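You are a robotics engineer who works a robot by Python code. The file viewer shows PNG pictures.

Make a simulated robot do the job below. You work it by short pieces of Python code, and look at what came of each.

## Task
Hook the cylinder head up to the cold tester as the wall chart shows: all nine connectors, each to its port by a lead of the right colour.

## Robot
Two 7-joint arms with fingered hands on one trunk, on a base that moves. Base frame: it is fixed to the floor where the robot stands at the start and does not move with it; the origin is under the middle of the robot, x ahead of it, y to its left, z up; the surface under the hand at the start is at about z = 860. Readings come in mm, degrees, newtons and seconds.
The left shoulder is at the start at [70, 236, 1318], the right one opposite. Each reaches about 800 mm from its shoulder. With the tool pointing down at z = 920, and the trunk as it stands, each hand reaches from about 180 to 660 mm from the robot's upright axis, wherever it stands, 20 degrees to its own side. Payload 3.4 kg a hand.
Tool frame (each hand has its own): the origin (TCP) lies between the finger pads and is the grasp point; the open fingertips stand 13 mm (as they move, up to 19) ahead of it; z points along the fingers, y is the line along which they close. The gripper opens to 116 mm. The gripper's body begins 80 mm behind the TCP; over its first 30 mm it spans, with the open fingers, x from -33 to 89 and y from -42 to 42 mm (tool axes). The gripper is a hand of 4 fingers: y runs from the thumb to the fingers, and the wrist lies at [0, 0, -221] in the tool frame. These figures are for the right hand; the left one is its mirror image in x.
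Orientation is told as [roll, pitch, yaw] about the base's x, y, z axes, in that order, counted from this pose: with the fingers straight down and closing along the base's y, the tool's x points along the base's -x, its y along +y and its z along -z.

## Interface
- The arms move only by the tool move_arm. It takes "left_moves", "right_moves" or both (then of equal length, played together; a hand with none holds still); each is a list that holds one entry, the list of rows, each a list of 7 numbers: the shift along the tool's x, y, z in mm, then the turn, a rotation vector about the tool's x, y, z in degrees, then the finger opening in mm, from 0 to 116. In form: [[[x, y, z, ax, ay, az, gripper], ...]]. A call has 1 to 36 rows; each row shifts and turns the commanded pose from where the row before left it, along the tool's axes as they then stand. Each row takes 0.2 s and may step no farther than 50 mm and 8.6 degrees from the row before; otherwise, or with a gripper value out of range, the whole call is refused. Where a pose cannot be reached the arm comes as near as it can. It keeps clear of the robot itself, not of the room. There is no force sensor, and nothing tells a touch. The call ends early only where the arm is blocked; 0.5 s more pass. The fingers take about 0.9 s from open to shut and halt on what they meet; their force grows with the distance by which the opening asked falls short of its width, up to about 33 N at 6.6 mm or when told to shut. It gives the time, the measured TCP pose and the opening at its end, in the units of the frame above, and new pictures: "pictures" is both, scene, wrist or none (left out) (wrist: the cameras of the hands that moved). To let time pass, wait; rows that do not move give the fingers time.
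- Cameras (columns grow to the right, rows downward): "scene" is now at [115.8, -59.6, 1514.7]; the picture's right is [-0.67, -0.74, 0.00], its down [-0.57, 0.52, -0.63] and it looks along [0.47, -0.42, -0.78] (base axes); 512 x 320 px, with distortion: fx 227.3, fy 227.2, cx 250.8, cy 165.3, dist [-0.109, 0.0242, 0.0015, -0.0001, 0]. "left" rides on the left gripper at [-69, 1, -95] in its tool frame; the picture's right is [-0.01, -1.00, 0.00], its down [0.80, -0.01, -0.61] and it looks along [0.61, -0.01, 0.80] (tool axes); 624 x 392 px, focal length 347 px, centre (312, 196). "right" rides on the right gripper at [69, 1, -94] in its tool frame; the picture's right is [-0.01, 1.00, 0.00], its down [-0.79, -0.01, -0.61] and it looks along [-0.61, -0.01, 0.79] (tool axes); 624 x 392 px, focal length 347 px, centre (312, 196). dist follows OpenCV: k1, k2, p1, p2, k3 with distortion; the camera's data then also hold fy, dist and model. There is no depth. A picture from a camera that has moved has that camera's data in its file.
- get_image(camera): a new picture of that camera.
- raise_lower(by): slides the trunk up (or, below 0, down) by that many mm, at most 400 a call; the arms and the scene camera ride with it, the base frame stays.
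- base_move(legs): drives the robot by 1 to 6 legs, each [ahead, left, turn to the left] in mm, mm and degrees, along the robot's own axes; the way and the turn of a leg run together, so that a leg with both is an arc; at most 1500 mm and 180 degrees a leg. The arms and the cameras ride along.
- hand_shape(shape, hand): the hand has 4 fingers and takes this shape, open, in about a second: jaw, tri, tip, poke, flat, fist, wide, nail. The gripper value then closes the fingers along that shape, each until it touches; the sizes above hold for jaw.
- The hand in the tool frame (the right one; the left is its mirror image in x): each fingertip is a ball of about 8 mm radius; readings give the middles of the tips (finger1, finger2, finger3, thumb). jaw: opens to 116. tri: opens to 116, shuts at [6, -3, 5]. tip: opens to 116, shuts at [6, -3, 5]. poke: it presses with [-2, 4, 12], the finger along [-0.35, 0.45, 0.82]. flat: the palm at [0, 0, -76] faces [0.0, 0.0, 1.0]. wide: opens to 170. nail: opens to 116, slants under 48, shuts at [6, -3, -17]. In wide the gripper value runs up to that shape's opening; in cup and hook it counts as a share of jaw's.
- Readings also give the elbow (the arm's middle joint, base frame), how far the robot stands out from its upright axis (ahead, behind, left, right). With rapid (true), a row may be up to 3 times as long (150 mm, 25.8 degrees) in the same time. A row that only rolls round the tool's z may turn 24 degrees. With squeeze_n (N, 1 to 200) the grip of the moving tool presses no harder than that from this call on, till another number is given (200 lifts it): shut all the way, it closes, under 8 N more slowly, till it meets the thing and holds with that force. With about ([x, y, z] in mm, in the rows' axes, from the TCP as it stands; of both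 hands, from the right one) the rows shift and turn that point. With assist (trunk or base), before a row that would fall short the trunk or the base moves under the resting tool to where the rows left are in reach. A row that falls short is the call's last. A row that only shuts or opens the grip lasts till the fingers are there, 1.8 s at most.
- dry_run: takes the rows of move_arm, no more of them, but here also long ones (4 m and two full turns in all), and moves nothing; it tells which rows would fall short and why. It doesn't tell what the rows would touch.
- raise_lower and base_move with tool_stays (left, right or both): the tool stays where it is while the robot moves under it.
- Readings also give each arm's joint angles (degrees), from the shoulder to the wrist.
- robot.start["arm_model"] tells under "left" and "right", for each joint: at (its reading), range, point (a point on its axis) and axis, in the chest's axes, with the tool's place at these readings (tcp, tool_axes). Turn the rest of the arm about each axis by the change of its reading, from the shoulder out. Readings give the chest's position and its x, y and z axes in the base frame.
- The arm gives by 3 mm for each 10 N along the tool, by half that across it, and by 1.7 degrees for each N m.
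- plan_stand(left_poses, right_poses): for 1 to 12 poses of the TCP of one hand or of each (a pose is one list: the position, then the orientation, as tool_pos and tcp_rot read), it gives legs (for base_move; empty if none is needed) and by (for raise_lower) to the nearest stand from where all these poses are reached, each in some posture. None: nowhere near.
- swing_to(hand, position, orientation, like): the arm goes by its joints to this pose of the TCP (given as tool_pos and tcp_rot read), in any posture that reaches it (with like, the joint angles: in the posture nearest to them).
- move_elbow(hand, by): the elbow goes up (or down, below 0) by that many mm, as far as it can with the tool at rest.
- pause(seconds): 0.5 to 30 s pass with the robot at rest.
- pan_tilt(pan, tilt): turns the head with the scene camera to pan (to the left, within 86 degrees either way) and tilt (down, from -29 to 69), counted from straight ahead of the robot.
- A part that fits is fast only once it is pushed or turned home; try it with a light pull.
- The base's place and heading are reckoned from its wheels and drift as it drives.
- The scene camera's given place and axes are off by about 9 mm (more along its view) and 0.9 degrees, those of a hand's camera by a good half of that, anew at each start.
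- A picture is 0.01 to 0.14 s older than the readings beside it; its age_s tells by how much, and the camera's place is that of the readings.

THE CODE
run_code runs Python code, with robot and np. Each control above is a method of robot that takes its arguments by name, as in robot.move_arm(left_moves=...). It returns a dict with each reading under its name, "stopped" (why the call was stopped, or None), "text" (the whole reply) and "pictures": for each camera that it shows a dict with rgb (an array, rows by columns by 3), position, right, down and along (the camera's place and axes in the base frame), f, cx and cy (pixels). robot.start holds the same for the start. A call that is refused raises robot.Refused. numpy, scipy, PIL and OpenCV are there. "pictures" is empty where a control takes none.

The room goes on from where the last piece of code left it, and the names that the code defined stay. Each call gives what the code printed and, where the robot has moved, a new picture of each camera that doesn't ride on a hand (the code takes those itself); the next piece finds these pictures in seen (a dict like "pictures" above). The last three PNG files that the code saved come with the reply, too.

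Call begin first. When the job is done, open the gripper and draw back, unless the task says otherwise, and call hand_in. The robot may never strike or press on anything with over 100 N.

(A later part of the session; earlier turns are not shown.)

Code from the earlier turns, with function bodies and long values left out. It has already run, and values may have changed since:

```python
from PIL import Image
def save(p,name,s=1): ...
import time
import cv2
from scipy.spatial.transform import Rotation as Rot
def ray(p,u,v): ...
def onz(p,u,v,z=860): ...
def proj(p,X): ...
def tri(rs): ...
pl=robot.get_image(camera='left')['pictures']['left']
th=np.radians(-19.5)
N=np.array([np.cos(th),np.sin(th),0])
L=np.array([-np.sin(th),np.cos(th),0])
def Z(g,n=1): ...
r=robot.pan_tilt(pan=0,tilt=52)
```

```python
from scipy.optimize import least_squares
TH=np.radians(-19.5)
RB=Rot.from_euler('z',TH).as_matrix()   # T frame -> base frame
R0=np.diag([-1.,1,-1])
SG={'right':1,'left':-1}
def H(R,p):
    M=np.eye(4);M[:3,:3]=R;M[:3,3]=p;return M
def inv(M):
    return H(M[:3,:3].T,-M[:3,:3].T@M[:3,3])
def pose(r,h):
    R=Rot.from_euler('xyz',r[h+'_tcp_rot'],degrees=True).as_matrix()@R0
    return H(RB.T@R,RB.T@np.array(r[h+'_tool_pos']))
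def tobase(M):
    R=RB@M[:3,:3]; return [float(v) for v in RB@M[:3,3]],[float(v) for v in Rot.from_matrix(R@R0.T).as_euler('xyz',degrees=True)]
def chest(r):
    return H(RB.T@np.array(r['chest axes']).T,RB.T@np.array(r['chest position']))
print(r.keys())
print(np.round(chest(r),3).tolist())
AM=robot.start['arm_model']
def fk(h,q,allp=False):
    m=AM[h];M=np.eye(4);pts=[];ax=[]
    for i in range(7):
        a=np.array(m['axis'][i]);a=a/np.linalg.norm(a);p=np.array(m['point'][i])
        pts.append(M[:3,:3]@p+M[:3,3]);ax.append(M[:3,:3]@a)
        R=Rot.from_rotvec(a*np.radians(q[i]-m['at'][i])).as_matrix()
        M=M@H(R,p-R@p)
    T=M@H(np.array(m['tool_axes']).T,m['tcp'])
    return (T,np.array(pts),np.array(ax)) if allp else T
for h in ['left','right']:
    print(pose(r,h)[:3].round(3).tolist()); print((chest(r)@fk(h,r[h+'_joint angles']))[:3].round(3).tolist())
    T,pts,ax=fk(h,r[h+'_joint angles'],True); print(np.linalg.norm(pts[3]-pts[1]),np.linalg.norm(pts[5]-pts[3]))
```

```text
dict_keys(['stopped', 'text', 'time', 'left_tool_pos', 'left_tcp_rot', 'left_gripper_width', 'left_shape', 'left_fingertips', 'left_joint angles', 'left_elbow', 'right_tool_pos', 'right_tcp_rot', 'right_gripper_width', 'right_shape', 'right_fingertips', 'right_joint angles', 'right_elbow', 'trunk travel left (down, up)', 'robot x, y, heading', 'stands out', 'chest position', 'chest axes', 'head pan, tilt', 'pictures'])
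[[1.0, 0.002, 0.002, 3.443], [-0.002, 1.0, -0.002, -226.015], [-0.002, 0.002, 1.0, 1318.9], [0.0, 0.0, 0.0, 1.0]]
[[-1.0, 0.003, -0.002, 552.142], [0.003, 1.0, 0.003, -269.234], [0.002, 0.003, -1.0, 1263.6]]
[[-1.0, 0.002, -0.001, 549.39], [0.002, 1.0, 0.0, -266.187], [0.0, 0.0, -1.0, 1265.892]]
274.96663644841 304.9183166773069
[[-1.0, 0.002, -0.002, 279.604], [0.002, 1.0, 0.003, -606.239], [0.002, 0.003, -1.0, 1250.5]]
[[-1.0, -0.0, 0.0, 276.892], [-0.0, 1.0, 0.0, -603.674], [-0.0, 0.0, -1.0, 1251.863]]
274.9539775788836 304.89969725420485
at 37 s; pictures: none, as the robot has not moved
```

```python
RNG={h:np.array(AM[h]['range']) for h in AM}
def rodr(a,t):
    K=np.array([[0,-a[2],a[1]],[a[2],0,-a[0]],[-a[1],a[0],0]]);return np.eye(3)+np.sin(t)*K+(1-np.cos(t))*K@K
_AX={h:[np.array(a)/np.linalg.norm(a) for a in AM[h]['axis']] for h in AM}
_PT={h:np.array(AM[h]['point']) for h in AM}
def ortho(R):
    U,S,V=np.linalg.svd(R);return U@V
_T0={h:H(ortho(np.array(AM[h]['tool_axes']).T),AM[h]['tcp']) for h in AM}
def fk(h,q,allp=False):
    R=np.eye(3);t=np.zeros(3);pts=[];ax=[]
    for i in range(7):
        a=_AX[h][i];p=_PT[h][i]
        pts.append(R@p+t);ax.append(R@a)
        Q=rodr(a,np.radians(q[i]-AM[h]['at'][i]))
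        t=t+R@(p-Q@p);R=R@Q
    T=H(R,t)@_T0[h]
    return (T,np.array(pts),np.array(ax)) if allp else T
def ik(h,Mc,q0,it=60,center=0.0):
    q=np.array(q0,float);lo,hi=RNG[h][:,0]+2,RNG[h][:,1]-2
    for k in range(it):
        T,pts,ax=fk(h,q,True)
        e=np.r_[Mc[:3,3]-T[:3,3],200*cv2.Rodrigues(Mc[:3,:3]@T[:3,:3].T)[0].ravel()]
        ne=np.linalg.norm(e)
        if ne<0.3 and (center==0 or k>it-15): return q,True
        J=np.vstack([np.cross(ax,T[:3,3]-pts).T,200*ax.T])
        Jp=J.T@np.linalg.inv(J@J.T+(25 if ne>10 else 1)*np.eye(6))
        dq=np.degrees(Jp@e)
        if center and k<it-15:
            x=(q-(lo+hi)/2)/((hi-lo)/2); g=-center*x**3*20
            dq+=(np.eye(7)-Jp@J)@g
        m=np.abs(dq).max()
        if m>20:dq*=20/m
        q=np.clip(q+dq,lo,hi)
    return q,ne<1
def margin(h,q): return float(np.minimum(q-RNG[h][:,0],RNG[h][:,1]-q).min())
def ikall(h,M,C,n=14,seed=0):
    rs=np.random.RandomState(seed);out=[]
    Mc=inv(C)@M
    for i in range(n):
        q0=RNG[h][:,0]+(RNG[h][:,1]-RNG[h][:,0])*(0.15+0.7*rs.rand(7))
        q,ok=ik(h,Mc,q0,70,1.0)
        if ok and not any(np.abs(q-o).max()<12 for o in out): out.append(q)
    return sorted(out,key=lambda q:-margin(h,q))
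def elbow(h,q,C):
    T,pts,ax=fk(h,q,True);return C[:3,:3]@pts[3]+C[:3,3]
EZ=np.array([0,0,1.])
def orient(h,yaw,tilt,top=True,roll=0):
    # fingers lean 'tilt' from straight down towards heading yaw; camera on the forward/upper side if top
    a=np.array([np.cos(np.radians(yaw)),np.sin(np.radians(yaw)),0]);t=np.radians(tilt)
    z=np.sin(t)*a-np.cos(t)*EZ;u=np.cos(t)*a+np.sin(t)*EZ
    x=SG[h]*u*(1 if top else -1);y=np.cross(z,x)
    return rodr(a,np.radians(roll))@np.stack([x,y,z],1)
def CH(n,l,z,yaw=0): return H(Rot.from_euler('z',yaw,degrees=True).as_matrix(),[n,l,z])
t0=time.time()
for zc in [1318,1200]:
  C=CH(3,-226,zc)
  for h in ['right','left']:
    for name,M in dict(ins7=H(orient(h,0,65),[700,-290,925]),insCAM=H(orient(h,0,65),[700,70,925]),insCoil=H(orient(h,0,65),[720,-130,1060]),
        pickL=H(orient(h,90,65),[400,20,885]),pickR=H(orient(h,-90,65),[400,-640,885])).items():
        S=ikall(h,M,C,8)
        print(zc,h,name,[(q.round().astype(int).tolist(),round(margin(h,q)),elbow(h,q,C).round().astype(int).tolist()) for q in S[:2]])
print(time.time()-t0)
```

```text
1318 right ins7 [([31, -8, -25, 48, 132, 27, -28], 15, [231, -409, 1102]), ([63, 6, -109, 48, -5, -43, -157], 15, [312, -461, 1188])]
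1318 right insCAM []
1318 right insCoil []
1318 right pickL [([58, -8, -118, 48, 15, 21, 142], 15, [289, -395, 1165]), ([27, -11, -54, 48, 87, -40, 4], 12, [206, -387, 1091])]
1318 right pickR [([1, -10, 7, 82, 104, 82, 5], 13, [104, -417, 1049]), ([52, 40, -102, 82, 27, -109, -119], 6, [246, -615, 1175])]
1318 left ins7 []
1318 left insCAM [([23, 11, -6, 61, 13, -18, 90], 34, [201, 63, 1081]), ([66, 37, -110, 61, -25, -28, -142], 30, [280, 156, 1212])]
1318 left insCoil [([33, -4, -22, 73, -21, -46, 122], 19, [241, -16, 1104]), ([90, 16, -122, 73, 18, -47, -161], 11, [339, 66, 1302])]
1318 left pickL [([70, 3, -133, 68, -110, 106, 80], 9, [321, 8, 1205]), ([6, -20, -10, 68, 99, 100, 18], 3, [124, -86, 1067])]
1318 left pickR []
1200 right ins7 [([29, -6, -25, 74, -26, -46, 127], 17, [227, -420, 978]), ([87, 14, -120, 74, 15, -52, -160], 12, [340, -501, 1170])]
1200 right insCAM []
1200 right insCoil [([94, -16, -111, 42, -139, 54, -4], 7, [326, -360, 1207])]
1200 right pickL [([50, 6, -83, 78, -88, 26, -136], 29, [284, -458, 1027]), ([83, -2, -124, 78, 52, 11, 124], 21, [338, -425, 1150])]
1200 right pickR [([0, -11, 4, 105, 105, 90, -15], 12, [100, -411, 932]), ([0, -9, 3, 105, -74, -92, 165], 7, [100, -418, 930])]
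1200 left ins7 [([80, -13, -118, 45, -155, 51, 13], 9, [325, -72, 1142]), ([45, -20, -39, 45, -38, -48, 152], 3, [264, -97, 1039])]
1200 left insCAM [([23, 14, -4, 83, 11, -40, 94], 37, [199, 75, 965]), ([92, 46, -126, 83, -2, -32, -154], 18, [278, 193, 1188])]
1200 left insCoil [([44, 0, -26, 82, -10, -63, 119], 23, [278, 0, 1020]), ([91, 25, -100, 82, -154, 56, -6], 10, [329, 104, 1199])]
1200 left pickL [([3, -21, -17, 92, 93, 108, -4], 2, [109, -93, 949]), ([90, 10, -132, 92, 81, -113, -96], 2, [343, 40, 1181])]
1200 left pickR []
3.032641887664795
at 37 s; pictures: none, as the robot has not moved
```

```python
S={'r':r}
def upd(r):
    S['r']=r
    if r.get('stopped'): print('STOPPED:',r['stopped'])
    return r
def cur(h): return pose(S['r'],h)
def Q(h): return np.array(S['r'][h+'_joint angles'])
def swing(h,M,like=None):
    p,o=tobase(M)
    kw=dict(hand=h,position=p,orientation=o)
    if like is not None: kw['like']=[float(v) for v in like]
    return upd(robot.swing_to(**kw))
C=chest(r)
MR=H(orient('right',0,75),[520,-480,1170]); ML=H(orient('left',0,75),[520,20,1170])
for h,M in [('right',MR),('left',ML)]:
    for q in ikall(h,M,C,20): print(h,q.round(),round(margin(h,q)),elbow(h,q,C).round())
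```

```text
right [ -8.  15.   1. 140.   4. -56. 102.] 4 [  61. -529. 1053.]
right [ -37.  132.    9.  140.   -9.  -64. -135.] 4 [ 204. -661. 1450.]
left [ -39.  133.   12.  140.   -6.  -67. -135.] 4 [ 215.  207. 1450.]
left [ -8.  13.  -1. 140.   0. -57. 103.] 4 [  63.   73. 1051.]
at 37 s; pictures: none, as the robot has not moved
```

```python
MR=H(orient('right',0,60),[630,-520,1200]); ML=H(orient('left',0,60),[630,20,1200])
for h,M in [('right',MR),('left',ML)]:
    for q in ikall(h,M,C,30): print(h,q.round(),round(margin(h,q)),elbow(h,q,C).round())
print(Q('right'),Q('left'))
```

```text
right [ 29.  33.  -9. 111.  23. -74. 109.] 33 [ 208. -604. 1129.]
right [  63.   66.  -61.  111. -143.   55.  -37.] 21 [ 195. -700. 1272.]
right [-54. 118.  46. 112.  39. -40. 169.] 3 [ 199. -693. 1388.]
left [ 30.  21. -11. 113.  13. -79. 109.] 31 [ 225.  107. 1111.]
left [  72.   60.  -71.  113. -147.   61.  -28.] 17 [ 226.  236. 1279.]
[ 52.4 115.9 -26.8 130.4 -59.4 100.2 116. ] [108.4 -18.9 -85.   18.7 -83.2 106.1 -50.7]
at 37 s; pictures: none, as the robot has not moved
```

```python
def info(h):
    M=cur(h);print(h,M[:3,3],'z',M[:3,2].round(3).tolist(),'q',Q(h),'elb',RB.T@np.array(S['r'][h+'_elbow']),'w',S['r'][h+'_gripper_width'])
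swing('left',ML,[30,21,-11,113,13,-79,109]);info('left')
swing('right',MR,[29,33,-9,111,23,-74,109]);info('right')
def snap(c):
    r=robot.get_image(camera=c);p=dict(r['pictures'][c])
    for k in ['position','right','down','along']: p[k]=RB.T@np.array(p[k])
    p['cam']=c
    if c!='scene':
        p['tool']=cur(c); p['q']=Q(c)
    return p
save(snap('left'),'a',2);save(snap('right'),'b',2)
```

```text
left [ 629.8   19.8 1199.6] z [0.865, -0.003, -0.502] q [ 42.6  47.1 -33.9 113.5  26.  -71.  132.6] elb [ 226.4  200.6 1189.1] w 116.2
right [ 630.7 -520.8 1199.6] z [0.867, 0.0, -0.498] q [ 44.2  58.7 -36.6 112.4  34.1 -62.  133.8] elb [ 194.9 -684.2 1221.7] w 115.6
at 45 s; pictures: scene, a.png, b.png
```

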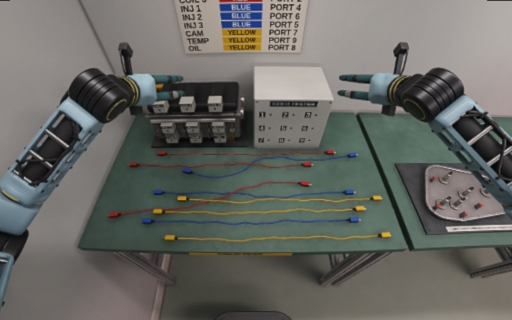

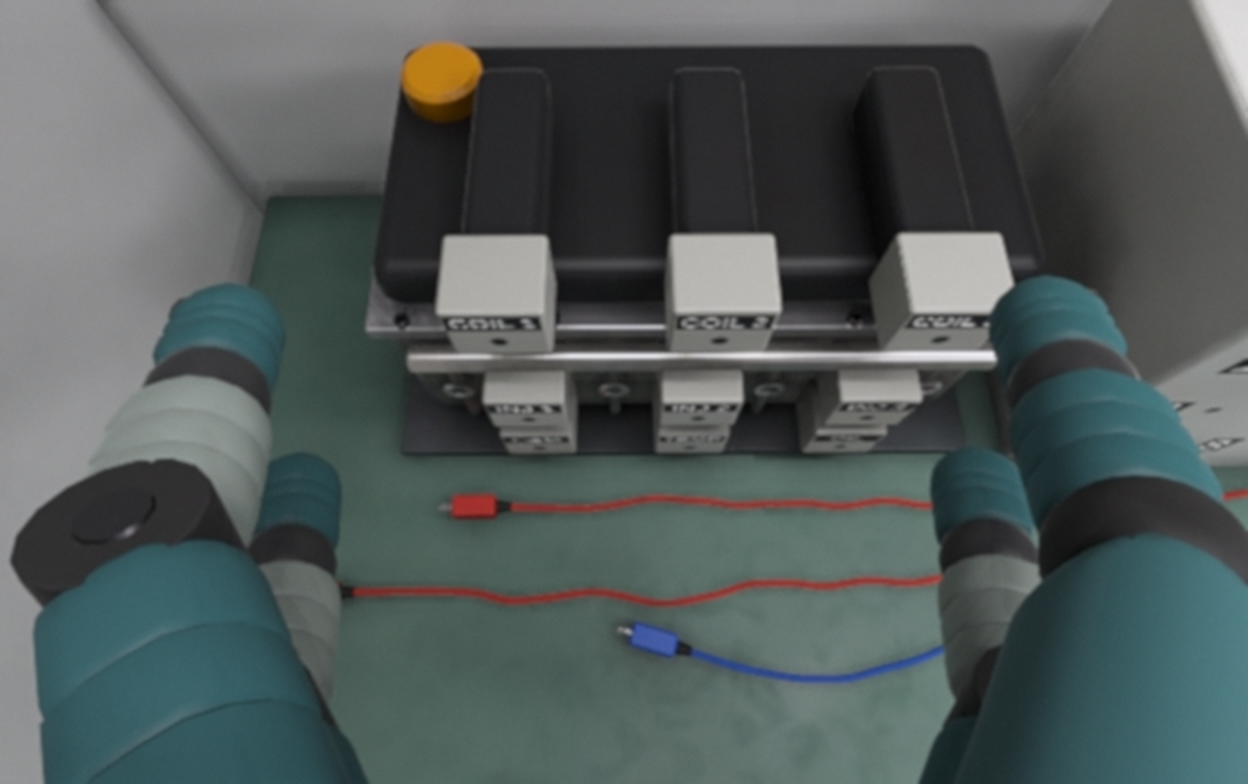

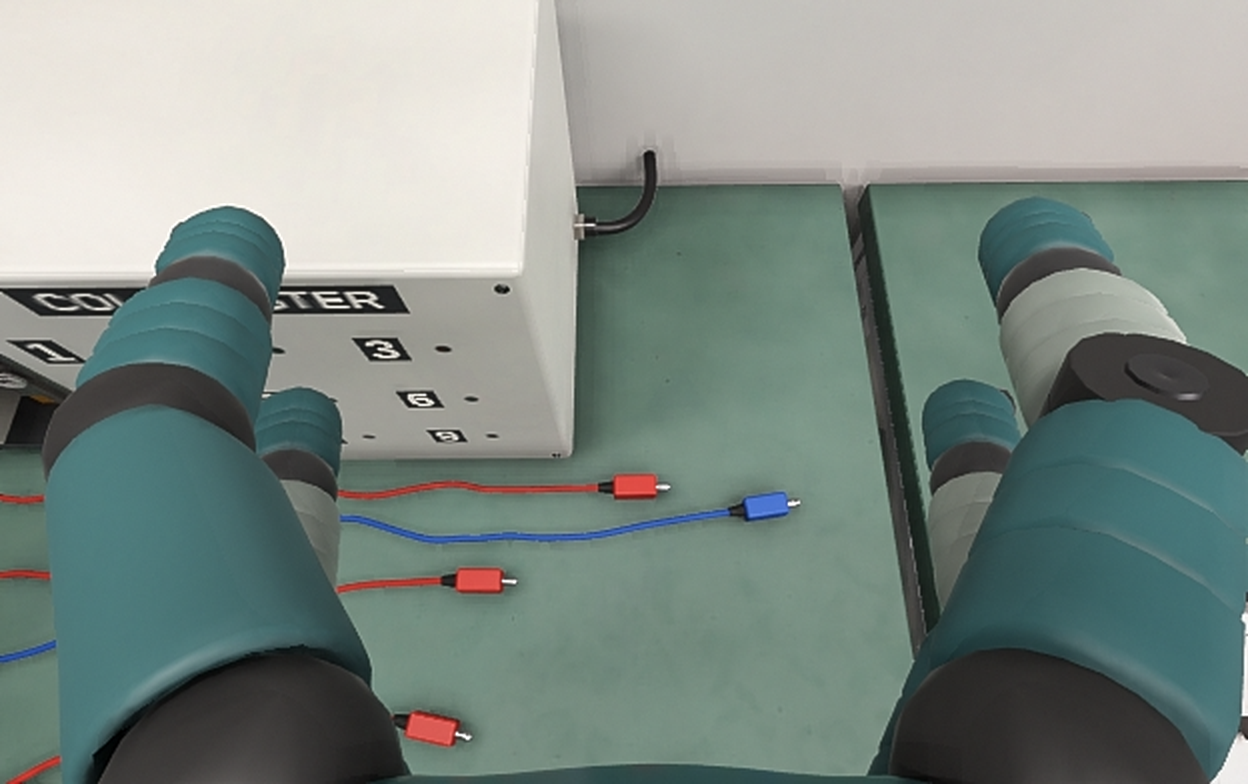

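```python
G={'left':116.,'right':116.}
def mkrows(A,B,g0,g1,step=30,rstep=6,nmin=1,about=None):
    # straight path of the point 'about' (tool axes), even turn
    ab=np.zeros(3) if about is None else np.array(about,float)
    pa,pb=A[:3,:3]@ab+A[:3,3],B[:3,:3]@ab+B[:3,3]
    rv=Rot.from_matrix(A[:3,:3].T@B[:3,:3]).as_rotvec()
    n=int(max(nmin,np.ceil(np.linalg.norm(B[:3,3]-A[:3,3])/step),np.ceil(np.linalg.norm(pb-pa)/step),np.ceil(np.degrees(np.linalg.norm(rv))/rstep)))
    rows=[];P=A
    for i in range(1,n+1):
        s=i/n;R=A[:3,:3]@Rot.from_rotvec(rv*s).as_matrix()
        Mi=H(R,pa+(pb-pa)*s-R@ab);D=inv(P)@Mi
        rows.append([float(v) for v in np.r_[D[:3,3],np.degrees(Rot.from_matrix(D[:3,:3]).as_rotvec()),g1]]);P=Mi
    return rows
def err(A,B):
    return B[:3,3]-A[:3,3],np.degrees(Rot.from_matrix(B[:3,:3]@A[:3,:3].T).as_rotvec())
def run(h,rows,**kw):
    for i in range(0,len(rows),36):
        r=upd(robot.move_arm(**{h+'_moves':[rows[i:i+36]]},**kw))
        if r.get('stopped'): return False
    return True
def goto(h,Ms,g=None,step=30,rstep=6,about=None,verbose=True,**kw):
    if isinstance(Ms,np.ndarray) and Ms.ndim==2: Ms=[Ms]
    if g is not None: G[h]=float(g)
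    rows=[];A=cur(h)
    for B in Ms: rows+=mkrows(A,B,G[h],G[h],step,rstep,about=about);A=B
    ok=run(h,rows,**kw)
    e=err(Ms[-1],cur(h))
    if verbose or not ok or np.linalg.norm(e[0])>3: print(h,'at',cur(h)[:3,3],'err',e[0],e[1],'q',Q(h).round().astype(int).tolist(),'elb',(RB.T@np.array(S['r'][h+'_elbow'])).round(),'w',S['r'][h+'_gripper_width'])
    return ok
def dry(h,Ms):
    if isinstance(Ms,np.ndarray) and Ms.ndim==2: Ms=[Ms]
    rows=[];A=cur(h)
    for B in Ms: rows+=mkrows(A,B,G[h],G[h],150,25);A=B
    return robot.dry_run(**{h+'_moves':[rows]})
upd(robot.base_move(legs=[[60,0,0]])); print(chest(S['r'])[:3,3]);info('left');info('right')
CAL={'right':[],'left':[]}
M=H(orient('right',0,80),[620,-400,1020])
print(dry('right',[H(orient('right',0,70),[620,-450,1170]),M])['text'])
```

```text
[  62.9 -224.3 1318.1]
left [ 688.1   19.  1201.3] z [0.865, 0.0, -0.502] q [ 43.   47.8 -34.5 113.8  26.2 -70.8 133.2] elb [ 280.5  203.6 1192.6] w 116.2
right [ 687.9 -521.1 1201.7] z [0.867, 0.001, -0.498] q [ 44.1  58.8 -36.5 112.4  34.1 -62.  133.8] elb [ 252.9 -687.2 1223.8] w 115.6
every row is in reach
right fingertips at the last pose, as now bent (base frame): [[437.0, -649.0, 1036.0], [432.0, -647.0, 999.0], [476.0, -523.0, 999.0], [482.0, -525.0, 1036.0]]
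at 47 s; pictures: scene
```

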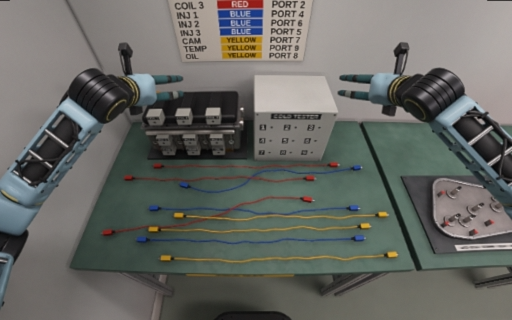

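```python
goto('right',[H(orient('right',0,65),[630,-480,1150]),H(orient('right',0,80),[630,-380,1000])])
p=snap('right');CAL['right'].append(p);save(p,'a',2)
print(inv(p['tool'])@np.r_[p['position'],1], (p['tool'][:3,:3].T@np.stack([p['right'],p['down'],p['along']],1)).round(4).tolist())
```

```text
right at [ 631.  -379.3  999.8] err [ 1.   0.7 -0.2] [0.  0.3 0.1] q [-5, 11, -23, 103, -51, -28, 150] elb [ 133. -500. 1048.] w 115.6
[ 69.3  -0.7 -95.1   1. ] [[-0.0098, -0.794, -0.6077], [0.9999, -0.0067, -0.0076], [0.0018, -0.6078, 0.7941]]
at 49 s; pictures: scene, a.png
```

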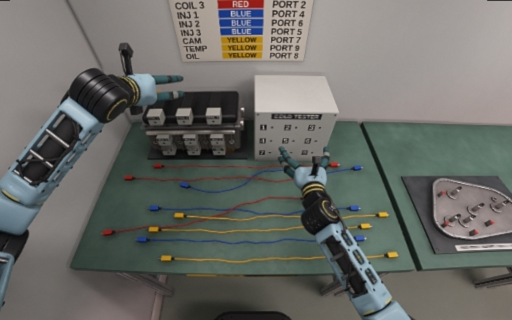

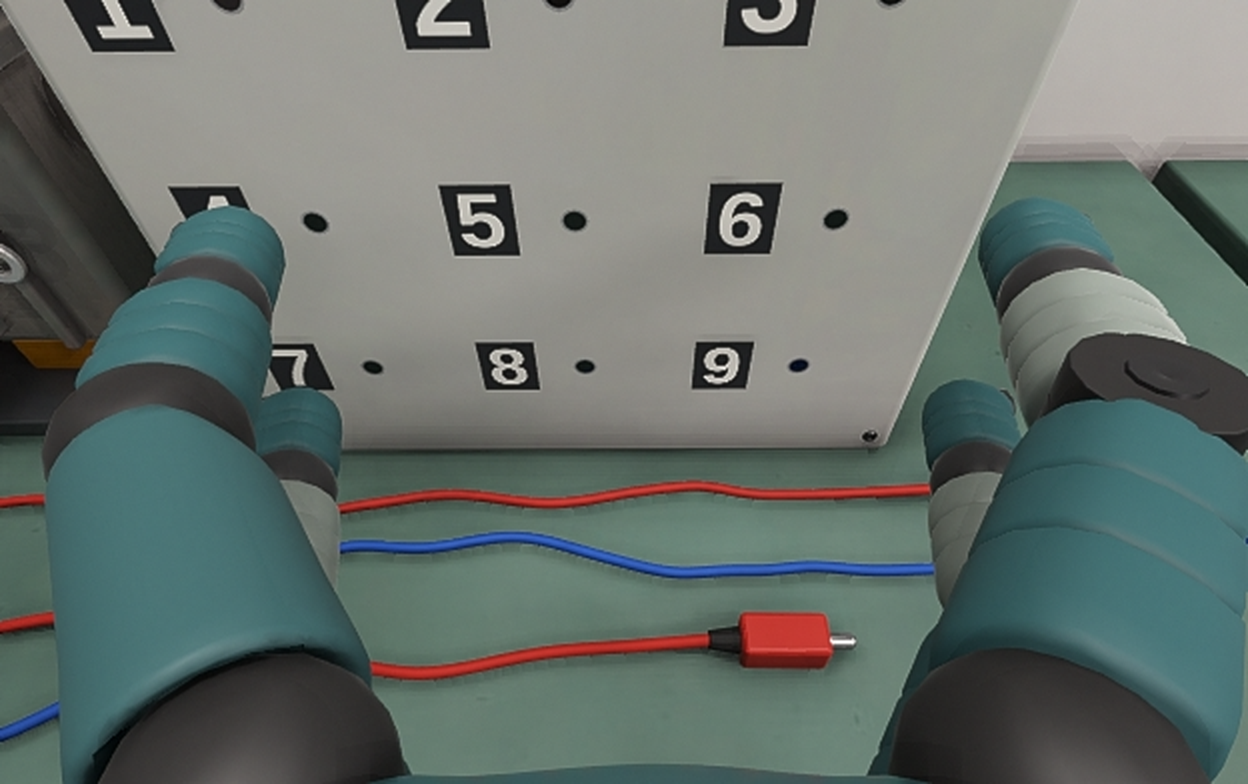

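```python
def snap(c):
    r=robot.get_image(camera=c)
    if c+'_tool_pos' in r or 'left_tool_pos' in r: S['r']=r
    p=dict(r['pictures'][c])
    for k in ['position','right','down','along']: p[k]=RB.T@np.array(p[k])
    p['cam']=c
    if c!='scene':
        p['tool']=cur(c); p['q']=Q(c)
    return p
CAL={'right':[],'left':[]}
views=[(630,-380,1000,0,80,0),(640,-380,1060,0,85,0),(660,-390,1060,0,70,0),(650,-400,1030,20,85,0),(650,-350,1030,-20,85,0),(640,-380,1040,0,85,30),(640,-380,1040,0,85,-30),
       (660,-380,980,0,70,0),(670,-380,950,0,65,0),(660,-420,980,25,70,15),(660,-340,980,-25,70,-15),(600,-380,1040,0,95,0),(670,-450,1000,0,70,0),(670,-320,1000,0,70,0)]
for n,l,z,yaw,tilt,roll in views:
    ok=goto('right',H(orient('right',yaw,tilt,True,roll),[n,l,z]))
    if not ok: break
    upd(robot.pause(seconds=0.5))
    p=snap('right');CAL['right'].append(p)
    print('   ',(inv(p['tool'])@np.r_[p['position'],1])[:3], err(H(orient('right',yaw,tilt,True,roll),[n,l,z]),p['tool']))
def sheet(ps,name,cols=4,s=0.6):
    ims=[cv2.resize(p['rgb'] if isinstance(p,dict) else p,None,fx=s,fy=s,interpolation=cv2.INTER_AREA if s<1 else cv2.INTER_CUBIC) for p in ps]
    while len(ims)%cols: ims.append(np.zeros_like(ims[0]))
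    Image.fromarray(np.vstack([np.hstack(ims[i:i+cols]) for i in range(0,len(ims),cols)])).save(name+'.png')
sheet(CAL['right'],'a')
```

```text
right at [ 629.9 -381.1 1000.3] err [-0.1 -1.1  0.3] [ 0.1 -0.1 -0.3] q [-6, 10, -22, 103, -53, -27, 151] elb [ 129. -499. 1047.] w 115.6
    [ 68.7  -0.  -94.6] (array([ 0. , -1. ,  0.4]), array([ 0.1, -0.2, -0.4]))
right at [ 640.2 -377.8 1058.3] err [ 0.2  2.2 -1.7] [-0.2 -0.   0.2] q [-3, 12, -23, 109, -49, -30, 147] elb [ 141. -505. 1050.] w 115.6
    [ 70.7   0.9 -96.2] (array([ 0.3,  2. , -2.2]), array([-0.2, -0. ,  0.2]))
right at [ 659.5 -390.3 1060.7] err [-0.5 -0.3  0.7] [-0.1  0.1 -0.2] q [8, 20, -26, 111, -19, -50, 131] elb [ 193. -540. 1061.] w 115.6
    [ 68.    1.  -93.8] (array([-0.4, -0.3,  1. ]), array([-0.1,  0.1, -0.2]))
right at [ 651.  -400.8 1030.5] err [ 1.  -0.8  0.5] [-0.1  0.1  0.1] q [1, 30, -22, 101, -16, -6, 134] elb [ 161. -590. 1076.] w 115.6
    [ 66.5   2.3 -95.4] (array([ 1.1, -0.7,  0.8]), array([-0.1,  0.1,  0.1]))
right at [ 647.9 -348.6 1028.5] err [-2.1  1.4 -1.5] [ 0.4 -0.3  0.3] q [2, -9, -25, 90, -86, -45, 169] elb [ 160. -404. 1052.] w 115.6
    [ 69.5   0.3 -94. ] (array([-2.1,  1.4, -1.6]), array([ 0.4, -0.3,  0.1]))
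right at [ 640.5 -381.8 1040.9] err [ 0.5 -1.8  0.9] [-0.2  0.   0.1] q [-8, 1, -13, 106, -40, -16, 159] elb [ 121. -458. 1044.] w 115.6
    [ 69.4   0.7 -93.4] (array([ 0.5, -1.9,  0.7]), array([-0.3,  0. ,  0.2]))
right at [ 640.8 -380.2 1038.8] err [ 0.8 -0.2 -1.2] [ 0.3  0.1 -0.3] q [-5, 6, -20, 104, -60, -27, 123] elb [ 137. -479. 1042.] w 115.6
    [ 70.1   1.2 -95.4] (array([ 0.6, -0.2, -1.3]), array([ 0.3,  0.2, -0.2]))
right at [ 662.  -381.2  980.6] err [ 2.  -1.2  0.6] [-0.4 -0.2  0.1] q [1, 5, -19, 98, -29, -33, 127] elb [ 163. -478. 1046.] w 115.6
    [ 69.    0.9 -96.4] (array([ 2.2,  0.2, -0.6]), array([-0.5, -0.1, -0.2]))
right at [ 668.9 -380.1  951.7] err [-1.1 -0.1  1.7] [ 0.5 -0.2 -0. ] q [4, 5, -19, 93, -24, -35, 125] elb [ 174. -476. 1049.] w 115.6
    [ 68.2  -1.  -94.5] (array([-0.8, -0.2,  1.7]), array([ 0.5, -0. ,  0.2]))
right at [ 659.8 -421.2  978.7] err [-0.2 -1.2 -1.3] [-0.3 -0.2 -0. ] q [22, 50, -48, 92, 41, -4, 116] elb [ 219. -658. 1152.] w 115.6
    [ 68.7   1.1 -92.6] (array([-1. , -1.5, -0.4]), array([-0.3, -0.1,  0.1]))
right at [ 659.6 -338.2  980.1] err [-0.4  1.8  0.1] [-0.2  0.2 -0.1] q [17, -7, -36, 75, -63, -69, 153] elb [ 229. -411. 1070.] w 115.6
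    [ 70.1  -0.5 -93.5] (array([-0.1,  2.1,  0. ]), array([-0.1,  0.3, -0. ]))
right at [ 612.7 -371.5 1028.8] err [ 12.7   8.5 -11.2] [-1.6  5.2 -5. ] q [-12, -2, -18, 103, -90, -22, 172] elb [  99. -442. 1044.] w 115.6
    [ 68.    1.1 -95.1] (array([ 12.4,   8. , -11. ]), array([-1.5,  5.1, -5.2]))
right at [ 668.7 -449.6 1001.2] err [-1.3  0.4  1.2] [-0.4 -0.1 -0. ] q [4, 23, -20, 102, -17, -35, 132] elb [ 173. -560. 1066.] w 115.6
    [ 68.2   0.8 -93.2] (array([-1.1,  0.4,  0.9]), array([-0.4, -0. ,  0.1]))
right at [ 670.1 -321.4  998.5] err [ 0.1 -1.4 -1.5] [-0.   0.  -0.1] q [8, 4, -28, 95, -36, -41, 136] elb [ 192. -465. 1053.] w 115.6
    [ 69.3   0.5 -94.8] (array([ 0.3, -1.6, -1.6]), array([ 0. , -0. , -0.1]))
at 82 s; pictures: scene, a.png
```

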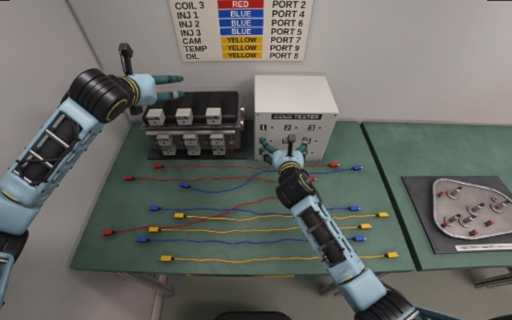

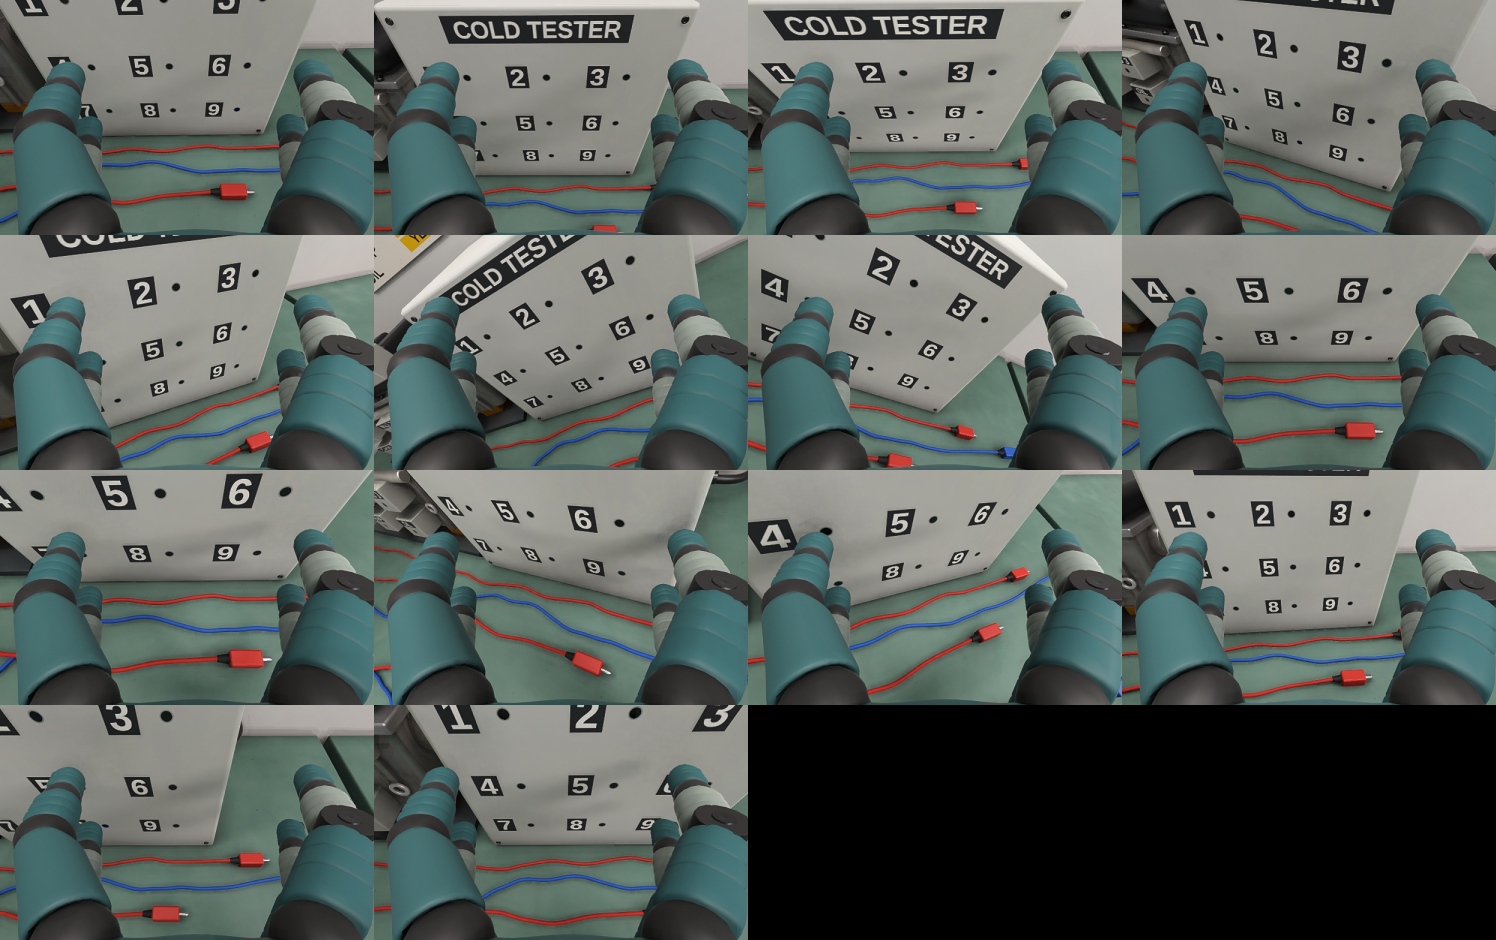

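```python
def blob(p,uv,rad=14,minc=0.35):
    g=p['rgb'].astype(float).mean(2);h,w=g.shape
    u,v=int(round(uv[0])),int(round(uv[1]));R=rad+12
    if not(0<=u<w and 0<=v<h): return None
    u0,v0,u1,v1=max(0,u-R),max(0,v-R),min(w,u+R+1),min(h,v+R+1)
    W=g[v0:v1,u0:u1];bg=np.percentile(W,70)
    n,lab,st,cen=cv2.connectedComponentsWithStats((W<bg*0.62).astype(np.uint8))
    best=None
    for i in range(1,n):
        x,y,bw,bh,a=st[i]
        if x<=1 or y<=1 or x+bw>=W.shape[1]-1 or y+bh>=W.shape[0]-1 or a<8 or max(bw,bh)>26: continue
        d=np.hypot(cen[i][0]+u0-uv[0],cen[i][1]+v0-uv[1])
        if d>rad: continue
        m=cv2.dilate((lab==i).astype(np.uint8),np.ones((5,5),np.uint8))>0
        ring=(cv2.dilate(m.astype(np.uint8),np.ones((3,3),np.uint8))>0)&~m
        b=np.median(W[ring])
        if W[ring].min()<0.7*b: continue
        dk=np.percentile(W[lab==i],30)
        wt=np.clip((b-W)/(b-dk),0,1);wt=np.clip((wt-0.2)/0.6,0,1)*m
        yy,xx=np.mgrid[:W.shape[0],:W.shape[1]]
        c=np.array([(wt*xx).sum(),(wt*yy).sum()])/wt.sum()
        if best is None or d<best[0]: best=(d,c+[u0,v0],wt.sum())
    return None if best is None else (best[1],best[2])
def onn(p,u,v,n):
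    o,d=ray(p,u,v);return o+d*(n-o[0])/d[0]
P=CAL['right']
print(tri([ray(P[0],574/2,220/2),ray(P[7],(1287-1122)/.6+40,(291-235)/.6)]))
k=lambda i,x,y:ray(P[i],(x-374*(i%4))/.6,(y-235*(i//4))/.6)
print(tri([k(0,172,66),k(1,551,123),k(2,910,112),k(7,1287,291),k(8,160,493),k(13,614,786)]))
print(tri([k(0,250,66),k(1,617,123),k(2,981,112),k(7,1387,291),k(8,285,491),k(12,178,786)]))
print(tri([k(0,175,110),k(1,552,155),k(7,1292,338),k(8,169,553),k(13,608,825)]))
```

```text
(array([ 671.1, -375.7, 1007.6]), [5.789339934948356, 5.7893399349483765])
(array([ 721.2, -364.1,  970.2]), [2.301793383479504, 2.254207359790826, 1.3585590938944676, 1.8187215271602188, 1.11346725225004, 1.135365577651982])
(array([ 725. , -441.7,  966.4]), [1.7006537201504452, 1.5613286956775672, 1.349832875528389, 1.3266859497773016, 1.6396662443309442, 0.5828793213648544])
(array([ 711.9, -365.4,  922.6]), [1.8964965863522765, 1.5369798619799926, 1.8402580792724634, 0.9518214695813662, 0.780199125065333])
at 82 s; pictures: none, as the robot has not moved
```

```python
def camM(p): return H(ortho(np.stack([p['right'],p['down'],p['along']],1)),p['position'])
def projM(Mc,X,f=347.3,c=(312,196)):
    Y=(np.atleast_2d(X)-Mc[:3,3])@Mc[:3,:3]
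    return Y[:,:2]/Y[:,2:]*f+np.array(c)
def dM(x): return H(Rot.from_rotvec(np.radians(x[3:6])).as_matrix(),x[:3])
PORT0={3*i+j+1:np.array([722.,-364+77*(1-j),968+60*(1-i)]) for i in range(3) for j in range(3)}
PORT0[7][0]=PORT0[8][0]=PORT0[9][0]=716
for j in (7,8,9): PORT0[j][2]=916
def collect(P,pts,corr=np.eye(4),rad=14):
    obs=[]
    for i,p in enumerate(P):
        for kk,X in pts.items():
            b=blob(p,projM(camM(p)@corr,X)[0],rad)
            if b is not None: obs.append((i,kk,b[0]+0.5,b[1]))
    return obs
def bundle(P,obs,pts,sp=0.8,sr=0.15,fitf=False,base=camM):
    keys=sorted(set(o[1] for o in obs),key=str);n=len(P)
    Ms=[base(p) for p in P]
    I=np.array([o[0] for o in obs]);Kk=np.array([keys.index(o[1]) for o in obs]);UV=np.array([o[2] for o in obs])
    def res(x,full=False):
        corr=dM(x[:6]);f=347.3+(x[6] if fitf else 0);X=x[7:7+3*len(keys)].reshape(-1,3);E=x[7+3*len(keys):].reshape(-1,6)
        out=np.zeros_like(UV)
        for i in range(n):
            m=I==i
            if m.any(): out[m]=projM(Ms[i]@dM(E[i])@corr,X[Kk[m]],f)-UV[m]
        if full: return out,X,E
        return np.r_[out.ravel()/0.2,(E/np.array([sp]*3+[sr]*3)).ravel(),x[:3]/8,x[3:6]/1.0,x[6]/5]
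    x0=np.r_[np.zeros(7),np.concatenate([pts[kk] for kk in keys]),np.zeros(6*n)]
    s=least_squares(res,x0,loss='soft_l1',f_scale=2)
    out,X,E=res(s.x,True)
    cov=np.linalg.inv(s.jac.T@s.jac)
    print('corr',s.x[:7].round(2).tolist(),'sd',np.sqrt(np.diag(cov))[:7].round(2).tolist(),'px rms',out.std().round(2),np.abs(out).max().round(2),'E rms',E.std(0).round(2).tolist())
    return s.x[:6],dict(zip(keys,X)),E,out
obs=collect(P,PORT0);print(len(obs))
x,PORT,E,out=bundle(P,obs,PORT0)
obs=collect(P,PORT,dM(x),6);print(len(obs))
x,PORT,E,out=bundle(P,obs,PORT,fitf=True)
x,PORT,E,out=bundle(P,obs,PORT)
for kk in PORT: print(kk,PORT[kk])
print(E.round(2).tolist())
```

```text
93
corr [-1.51, 2.73, -4.86, -0.18, 0.07, 0.38, -0.0] sd [0.92, 1.06, 1.21, 0.15, 0.17, 0.19, 5.0] px rms 0.27 3.61 E rms [0.49, 0.46, 0.44, 0.04, 0.03, 0.04]
94
corr [-1.52, 2.73, -4.9, -0.17, 0.07, 0.36, 0.25] sd [0.92, 1.06, 1.21, 0.15, 0.17, 0.18, 1.01] px rms 0.29 3.92 E rms [0.49, 0.46, 0.44, 0.04, 0.03, 0.04]
corr [-1.51, 2.75, -4.87, -0.18, 0.07, 0.36, -0.0] sd [0.92, 1.05, 1.2, 0.15, 0.16, 0.18, 5.0] px rms 0.29 3.93 E rms [0.49, 0.46, 0.44, 0.04, 0.03, 0.04]
1 [ 716.8 -287.6 1031.9]
2 [ 716.2 -362.9 1031.6]
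3 [ 715.4 -438.1 1031.5]
4 [ 716.9 -287.3  971.5]
5 [ 716.2 -362.6  971.4]
6 [ 715.4 -437.9  971.3]
7 [ 716.9 -287.   911.2]
8 [ 716.2 -362.4  911.1]
9 [ 715.4 -437.7  911.3]
[[0.13, 0.16, -0.03, -0.04, -0.02, 0.0], [-0.06, 0.2, 0.91, 0.06, -0.04, 0.02], [0.38, 0.08, -0.36, -0.03, -0.0, 0.0], [-0.95, -0.87, 0.07, 0.0, -0.0, 0.0], [0.52, -0.1, 0.15, 0.01, 0.03, 0.05], [-0.01, 0.82, 0.27, -0.02, -0.04, 0.07], [-0.56, 0.22, 0.84, 0.06, 0.02, 0.03], [-0.63, -0.69, -0.26, 0.05, -0.04, 0.0], [0.47, 0.54, -0.24, -0.03, 0.02, -0.06], [0.37, 0.05, -0.4, 0.06, 0.06, -0.06], [-0.3, 0.39, 0.14, 0.01, 0.05, -0.05], [-0.43, -0.38, -0.76, -0.02, -0.04, -0.0], [0.83, 0.07, -0.33, -0.06, 0.03, -0.02], [0.17, -0.53, 0.06, -0.04, -0.01, 0.01]]
at 82 s; pictures: none, as the robot has not moved
```

```python
CORR={'right':dM(x)}
# mean camera-in-tool
def meanM(Ms): return H(Rot.from_matrix([M[:3,:3] for M in Ms]).mean().as_matrix(),np.mean([M[:3,3] for M in Ms],0))
TC0={'right':meanM([inv(p['tool'])@camM(p) for p in P])}
TC={'right':TC0['right']@CORR['right']};print(TC0['right'].round(3).tolist(),TC['right'].round(3).tolist())
def crop(p,uv,r=40,s=6):
    im=p['rgb'] if isinstance(p,dict) else p
    u,v=int(round(uv[0])),int(round(uv[1]));rx,ry=(r,r) if np.isscalar(r) else r
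    big=cv2.copyMakeBorder(im,400,400,400,400,cv2.BORDER_CONSTANT)
    return cv2.resize(big[v-ry+400:v+ry+400,u-rx+400:u+rx+400],None,fx=s,fy=s,interpolation=cv2.INTER_CUBIC)
def cM(p): return camM(p)@CORR[p['cam']]
def rayM(Mc,u,v):
    d=Mc[:3,:3]@np.array([(u-312)/347.3,(v-196)/347.3,1]);return Mc[:3,3],d/np.linalg.norm(d)
def onzM(Mc,u,v,z):
    o,d=rayM(Mc,u,v);return o+d*(z-o[2])/d[2]
X=onzM(cM(P[8]),246/.6,(659-470)/.6,868);print(X)
ims=[]
for i in [8,9,10,7,6,4]:
    uv=projM(cM(P[i]),X)[0];print(i,uv.round());ims.append(crop(P[i],uv,(60,40),6))
sheet(ims,'a',2,1)
```

```text
[[-0.01, -0.795, -0.607, 68.885], [1.0, -0.008, -0.006, 0.663], [0.0, -0.607, 0.795, -94.505], [0.0, 0.0, 0.0, 1.0]] [[-0.014, -0.793, -0.609, 69.666], [1.0, -0.014, -0.005, -0.838], [-0.005, -0.609, 0.793, -100.045], [0.0, 0.0, 0.0, 1.0]]
[ 636.  -426.4  868. ]
8 [410. 315.]
9 [357. 321.]
10 [401. 270.]
7 [395. 324.]
6 [251. 378.]
4 [431. 343.]
at 82 s; pictures: a.png
```

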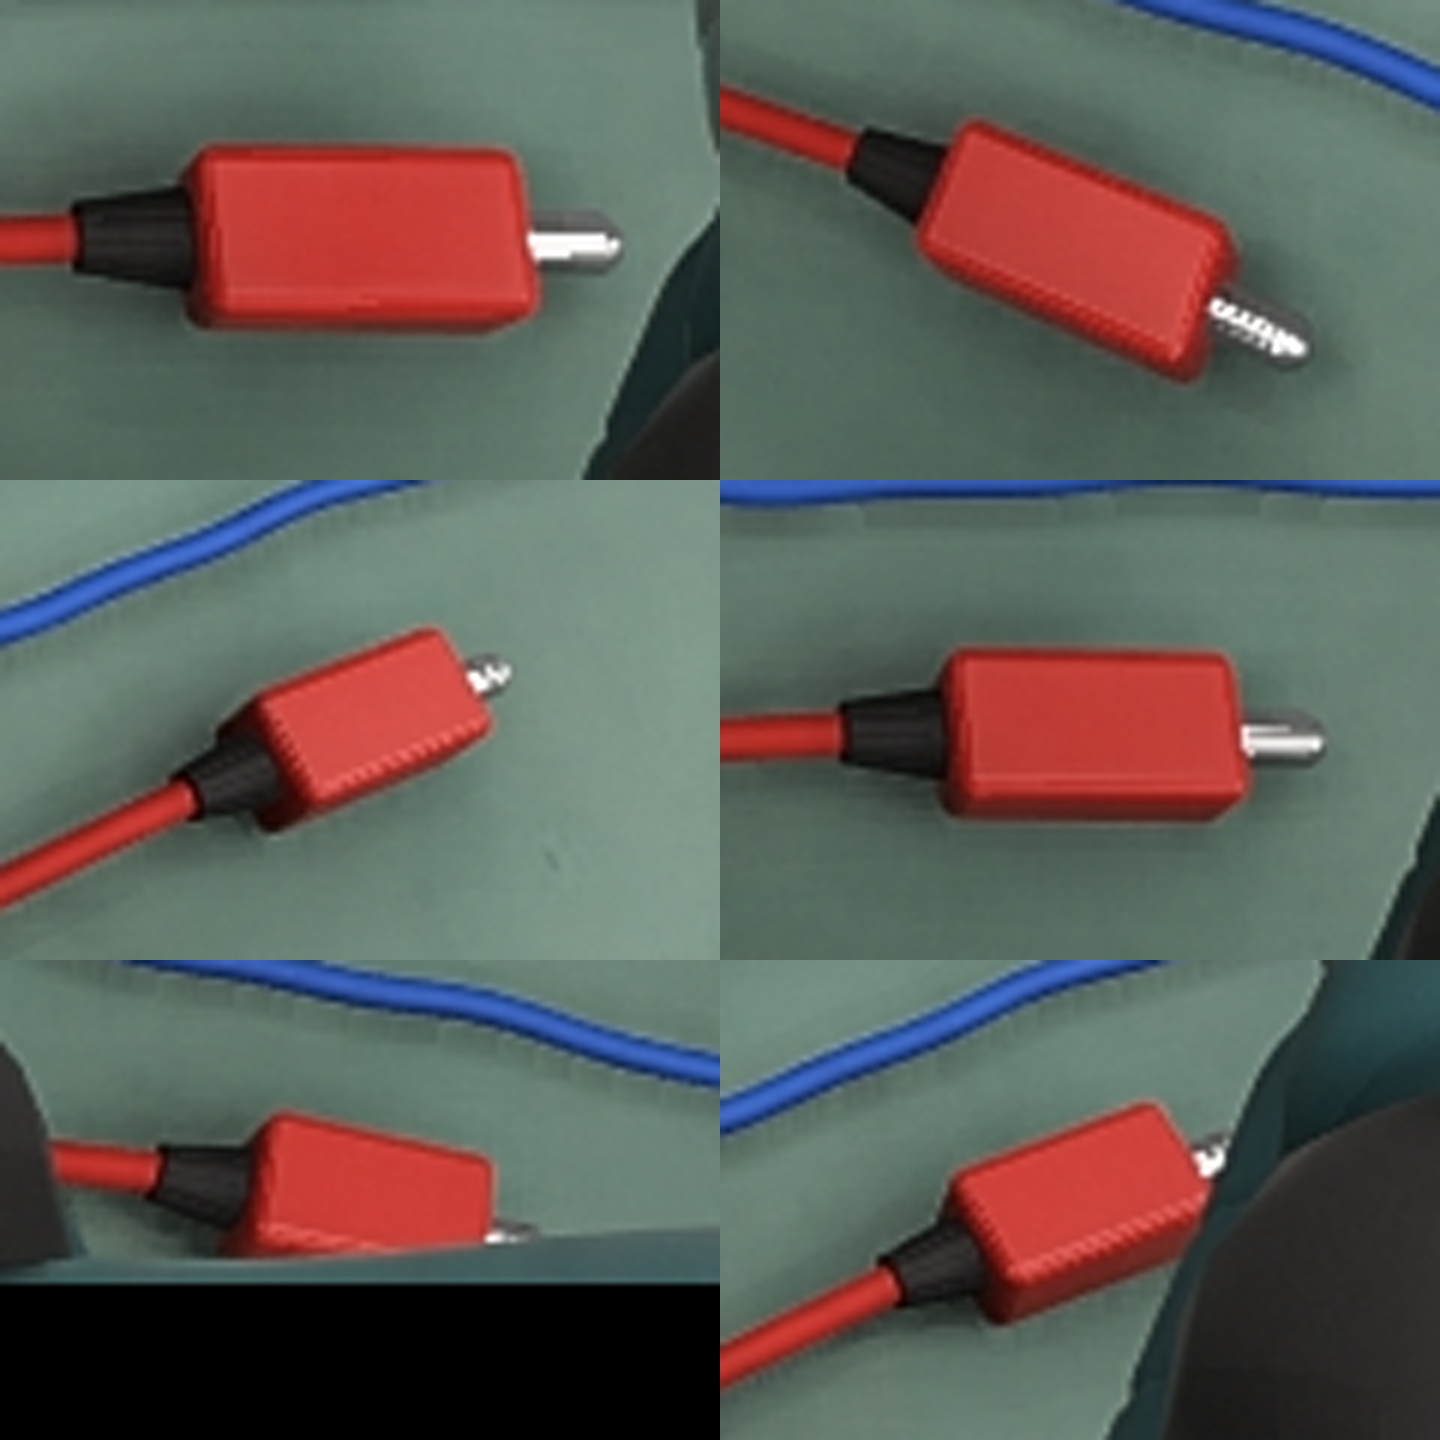

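```python
def chroma(im,col):
    im=im.astype(np.float32);R_,G_,B_=im[...,0],im[...,1],im[...,2];s=im.sum(-1)+30
    if col=='r': return (R_-G_)/s
    if col=='b': return (B_-(R_+G_)/2)/s
    if col=='y': return (R_-B_)/s
def contour(p,uv,col,r=45,thr=None,openk=0):
    s=4;im=crop(p,uv,r,s);c=chroma(im,col)
    if thr is None: thr={'r':0.15,'b':0.13,'y':0.17}[col]
    m=(c>thr).astype(np.uint8)
    if openk: m=cv2.morphologyEx(m,cv2.MORPH_OPEN,cv2.getStructuringElement(cv2.MORPH_ELLIPSE,(openk,openk)))
    n,lab,st,cen=cv2.connectedComponentsWithStats(m)
    if n<2: return None
    dt=cv2.distanceTransform(m,cv2.DIST_L2,3);yy,xx=np.mgrid[:m.shape[0],:m.shape[1]]
    i=lab.ravel()[np.argmax((dt-0.15*np.hypot(xx-r*s,yy-r*s)*1.0-1e3*(m==0)).ravel())]
    cs=cv2.findContours((lab==i).astype(np.uint8),cv2.RETR_EXTERNAL,cv2.CHAIN_APPROX_NONE)[0][0][:,0,:]
    cs=cs[::4]
    # drop points beside dark things (boot, fingers)
    mm=(lab==i).astype(np.uint8);outside=(cv2.dilate(mm,np.ones((9,9),np.uint8))==0).astype(np.float32)
    g=im.astype(np.float32).mean(-1)
    ob=cv2.blur(g*outside,(17,17))/(cv2.blur(outside,(17,17))+1e-6)
    keep=ob[cs[:,1],cs[:,0]]>62
    cs=cs[keep]
    return (cs+0.5)/s+np.array([int(round(uv[0]))-r,int(round(uv[1]))-r])
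def silres(Mc,Mp,uv,dims,rr=2.0):
    A=inv(Mp)@Mc;d=np.c_[(uv-[312,196])/347.3,np.ones(len(uv))]@A[:3,:3].T;d/=np.linalg.norm(d,axis=1)[:,None];o=A[:3,3]
    t0=-(d@o);lo,hi=t0-25,t0+25;hb=np.array(dims)/2-rr
    def sd(t):
        q=np.abs(o+d*t[:,None])-hb
        return np.linalg.norm(np.maximum(q,0),axis=1)+np.minimum(q.max(1),0)-rr
    for _ in range(26):
        a=lo+(hi-lo)*0.382;b=lo+(hi-lo)*0.618;m=sd(a)<sd(b);hi=np.where(m,b,hi);lo=np.where(m,lo,a)
    return sd((lo+hi)/2)
def PM(x,y,z,yaw,pitch=0,roll=0): return H(Rot.from_euler('ZYX',[yaw,pitch,roll],degrees=True).as_matrix(),[x,y,z])
idx=[0,2,7,8,9,10,11,12]
Ms=[camM(P[i])@dM(E[i])@CORR['right'] for i in idx]
cs=[contour(P[i],projM(M,X)[0],'r') for i,M in zip(idx,Ms)]
f=lambda v:np.concatenate([silres(M,PM(*v[:4]),c,v[4:7],v[7]) for M,c in zip(Ms,cs)])
s=least_squares(f,[*X,-90,30,15,15,2],loss='soft_l1',f_scale=0.2,diff_step=None,x_scale=1,jac='3-point')
print(s.x.round(2).tolist(),f(s.x).std())
Mp=PM(*s.x[:4])
# pin tip and boot end from hand-picked points
def uncrop(i,x,y,ox,oy): 
    uv=np.round(projM(cM(P[i]),X)[0]);return uv[0]-60+(x-ox)/6,uv[1]-40+(y-oy)/6
MM=lambda i:camM(P[i])@dM(E[i])@CORR['right']
for nm,pts in dict(tip=[(8,622,244,0,0),(9,1312,352,720,0),(7,1328,742,720,480)],boot=[(8,75,238,0,0),(9,856,154,720,0),(7,842,734,720,480),(10,188,795,0,480)],pin_up=[(8,570,210,0,0)],pin_dn=[(8,570,275,0,0)]).items():
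    print(nm,[(inv(Mp)@np.r_[onzM(MM(a[0]),*uncrop(*a),s.x[2]),1])[:3].round(1).tolist() for a in pts])
print([ (o[1],round(2*np.sqrt(o[3]/np.pi/abs((lambda d:d[0]/np.linalg.norm(d))(PORT[o[1]]-MM(o[0])[:3,3])))*np.linalg.norm(PORT[o[1]]-MM(o[0])[:3,3])/347.3,1)) for o in obs[:14]])
```

```text
[635.72, -426.64, 866.23, -91.48, 27.72, 13.63, 13.87, 2.04] 0.19104574683542055
tip [[23.4, -0.1, 0.0], [23.3, -0.0, 0.0], [23.7, -0.3, 0.0]]
boot [[-23.9, -0.3, 0.0], [-24.6, -0.1, 0.0], [-23.9, -0.3, 0.0], [-23.9, -0.2, 0.0]]
pin_up [[19.3, 2.7, 0.0]]
pin_dn [[18.5, -2.8, 0.0]]
[(4, np.float64(7.9)), (5, np.float64(7.0)), (6, np.float64(7.3)), (7, np.float64(7.4)), (8, np.float64(6.6)), (9, np.float64(6.9)), (1, np.float64(7.8)), (2, np.float64(6.8)), (3, np.float64(7.3)), (4, np.float64(7.4)), (5, np.float64(6.7)), (6, np.float64(7.0)), (7, np.float64(7.4)), (8, np.float64(6.9))]
at 82 s; pictures: none, as the robot has not moved
```

```python
CMD={h:cur(h) for h in ['left','right']}
HIST={'left':[],'right':[]}
def resync(h,M=None):
    CMD[h]=cur(h) if M is None else M.copy();HIST[h]=[]
def show(h,tag=''):
    e=err(CMD[h],cur(h))
    print(tag,h,'at',cur(h)[:3,3],'err',e[0],e[1],'q',Q(h).round().astype(int).tolist(),'elb',(RB.T@np.array(S['r'][h+'_elbow'])).round(),'w',S['r'][h+'_gripper_width'])
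def goto(h,Ms,g=None,step=30,rstep=6,about=None,verbose=True,nmin=1,**kw):
    if isinstance(Ms,np.ndarray) and Ms.ndim==2: Ms=[Ms]
    if g is not None: G[h]=float(g)
    rows=[];A=CMD[h]
    for B in Ms: rows+=mkrows(A,B,G[h],G[h],step,rstep,nmin,about=about);A=B
    ok=True
    for i in range(0,len(rows),36):
        r=upd(robot.move_arm(**{h+'_moves':[rows[i:i+36]]},**kw))
        extra=[l for l in r['text'].split('\n') if l.split(':')[0] not in r]
        if extra: print('NOTE',extra)
        if r.get('stopped') or any('short' in l or 'reach' in l for l in extra): ok=False;break
    CMD[h]=Ms[-1].copy();e=err(CMD[h],cur(h))
    if verbose or not ok or np.linalg.norm(e[0])>3.5: show(h)
    if not ok: resync(h)
    else: HIST[h].append(np.r_[e[0],e[1]])
    return ok
def dry(h,Ms):
    if isinstance(Ms,np.ndarray) and Ms.ndim==2: Ms=[Ms]
    rows=[];A=CMD[h]
    for B in Ms: rows+=mkrows(A,B,G[h],G[h],60,10);A=B
    t=robot.dry_run(**{h+'_moves':[rows[:36]]})['text'] if len(rows)<=36 else None
    if t is None:
        rows=[];A=CMD[h]
        for B in Ms: rows+=mkrows(A,B,G[h],G[h],200,30);A=B
        t=robot.dry_run(**{h+'_moves':[rows]})['text']
    return '\n'.join(l for l in t.split('\n') if 'fingertips at' not in l)
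def TP(h,n,l,z,yaw,tilt,roll=0,top=True): return H(orient(h,yaw,tilt,top,roll),[n,l,z])
goto('right',TP('right',640,-480,1050,0,70))
goto('left',[TP('left',630,20,1160,0,65),TP('left',640,-10,1040,0,80)])
p=snap('left');CAL['left'].append(p);save(p,'a',2)
```

```text
right at [ 639.9 -479.4 1049.8] err [-0.1  0.6 -0.2] [ 0.1 -0.1 -0. ] q [-1, 32, -15, 116, -7, -42, 130] elb [ 149. -598. 1082.] w 115.6
 left at [ 640.7  -13.2 1040.3] err [ 0.7 -3.2  0.3] [-0.1  0.2 -0.2] q [0, 31, -26, 111, -37, -36, 156] elb [ 158.  142. 1082.] w 116.2
at 86 s; pictures: scene, a.png
```

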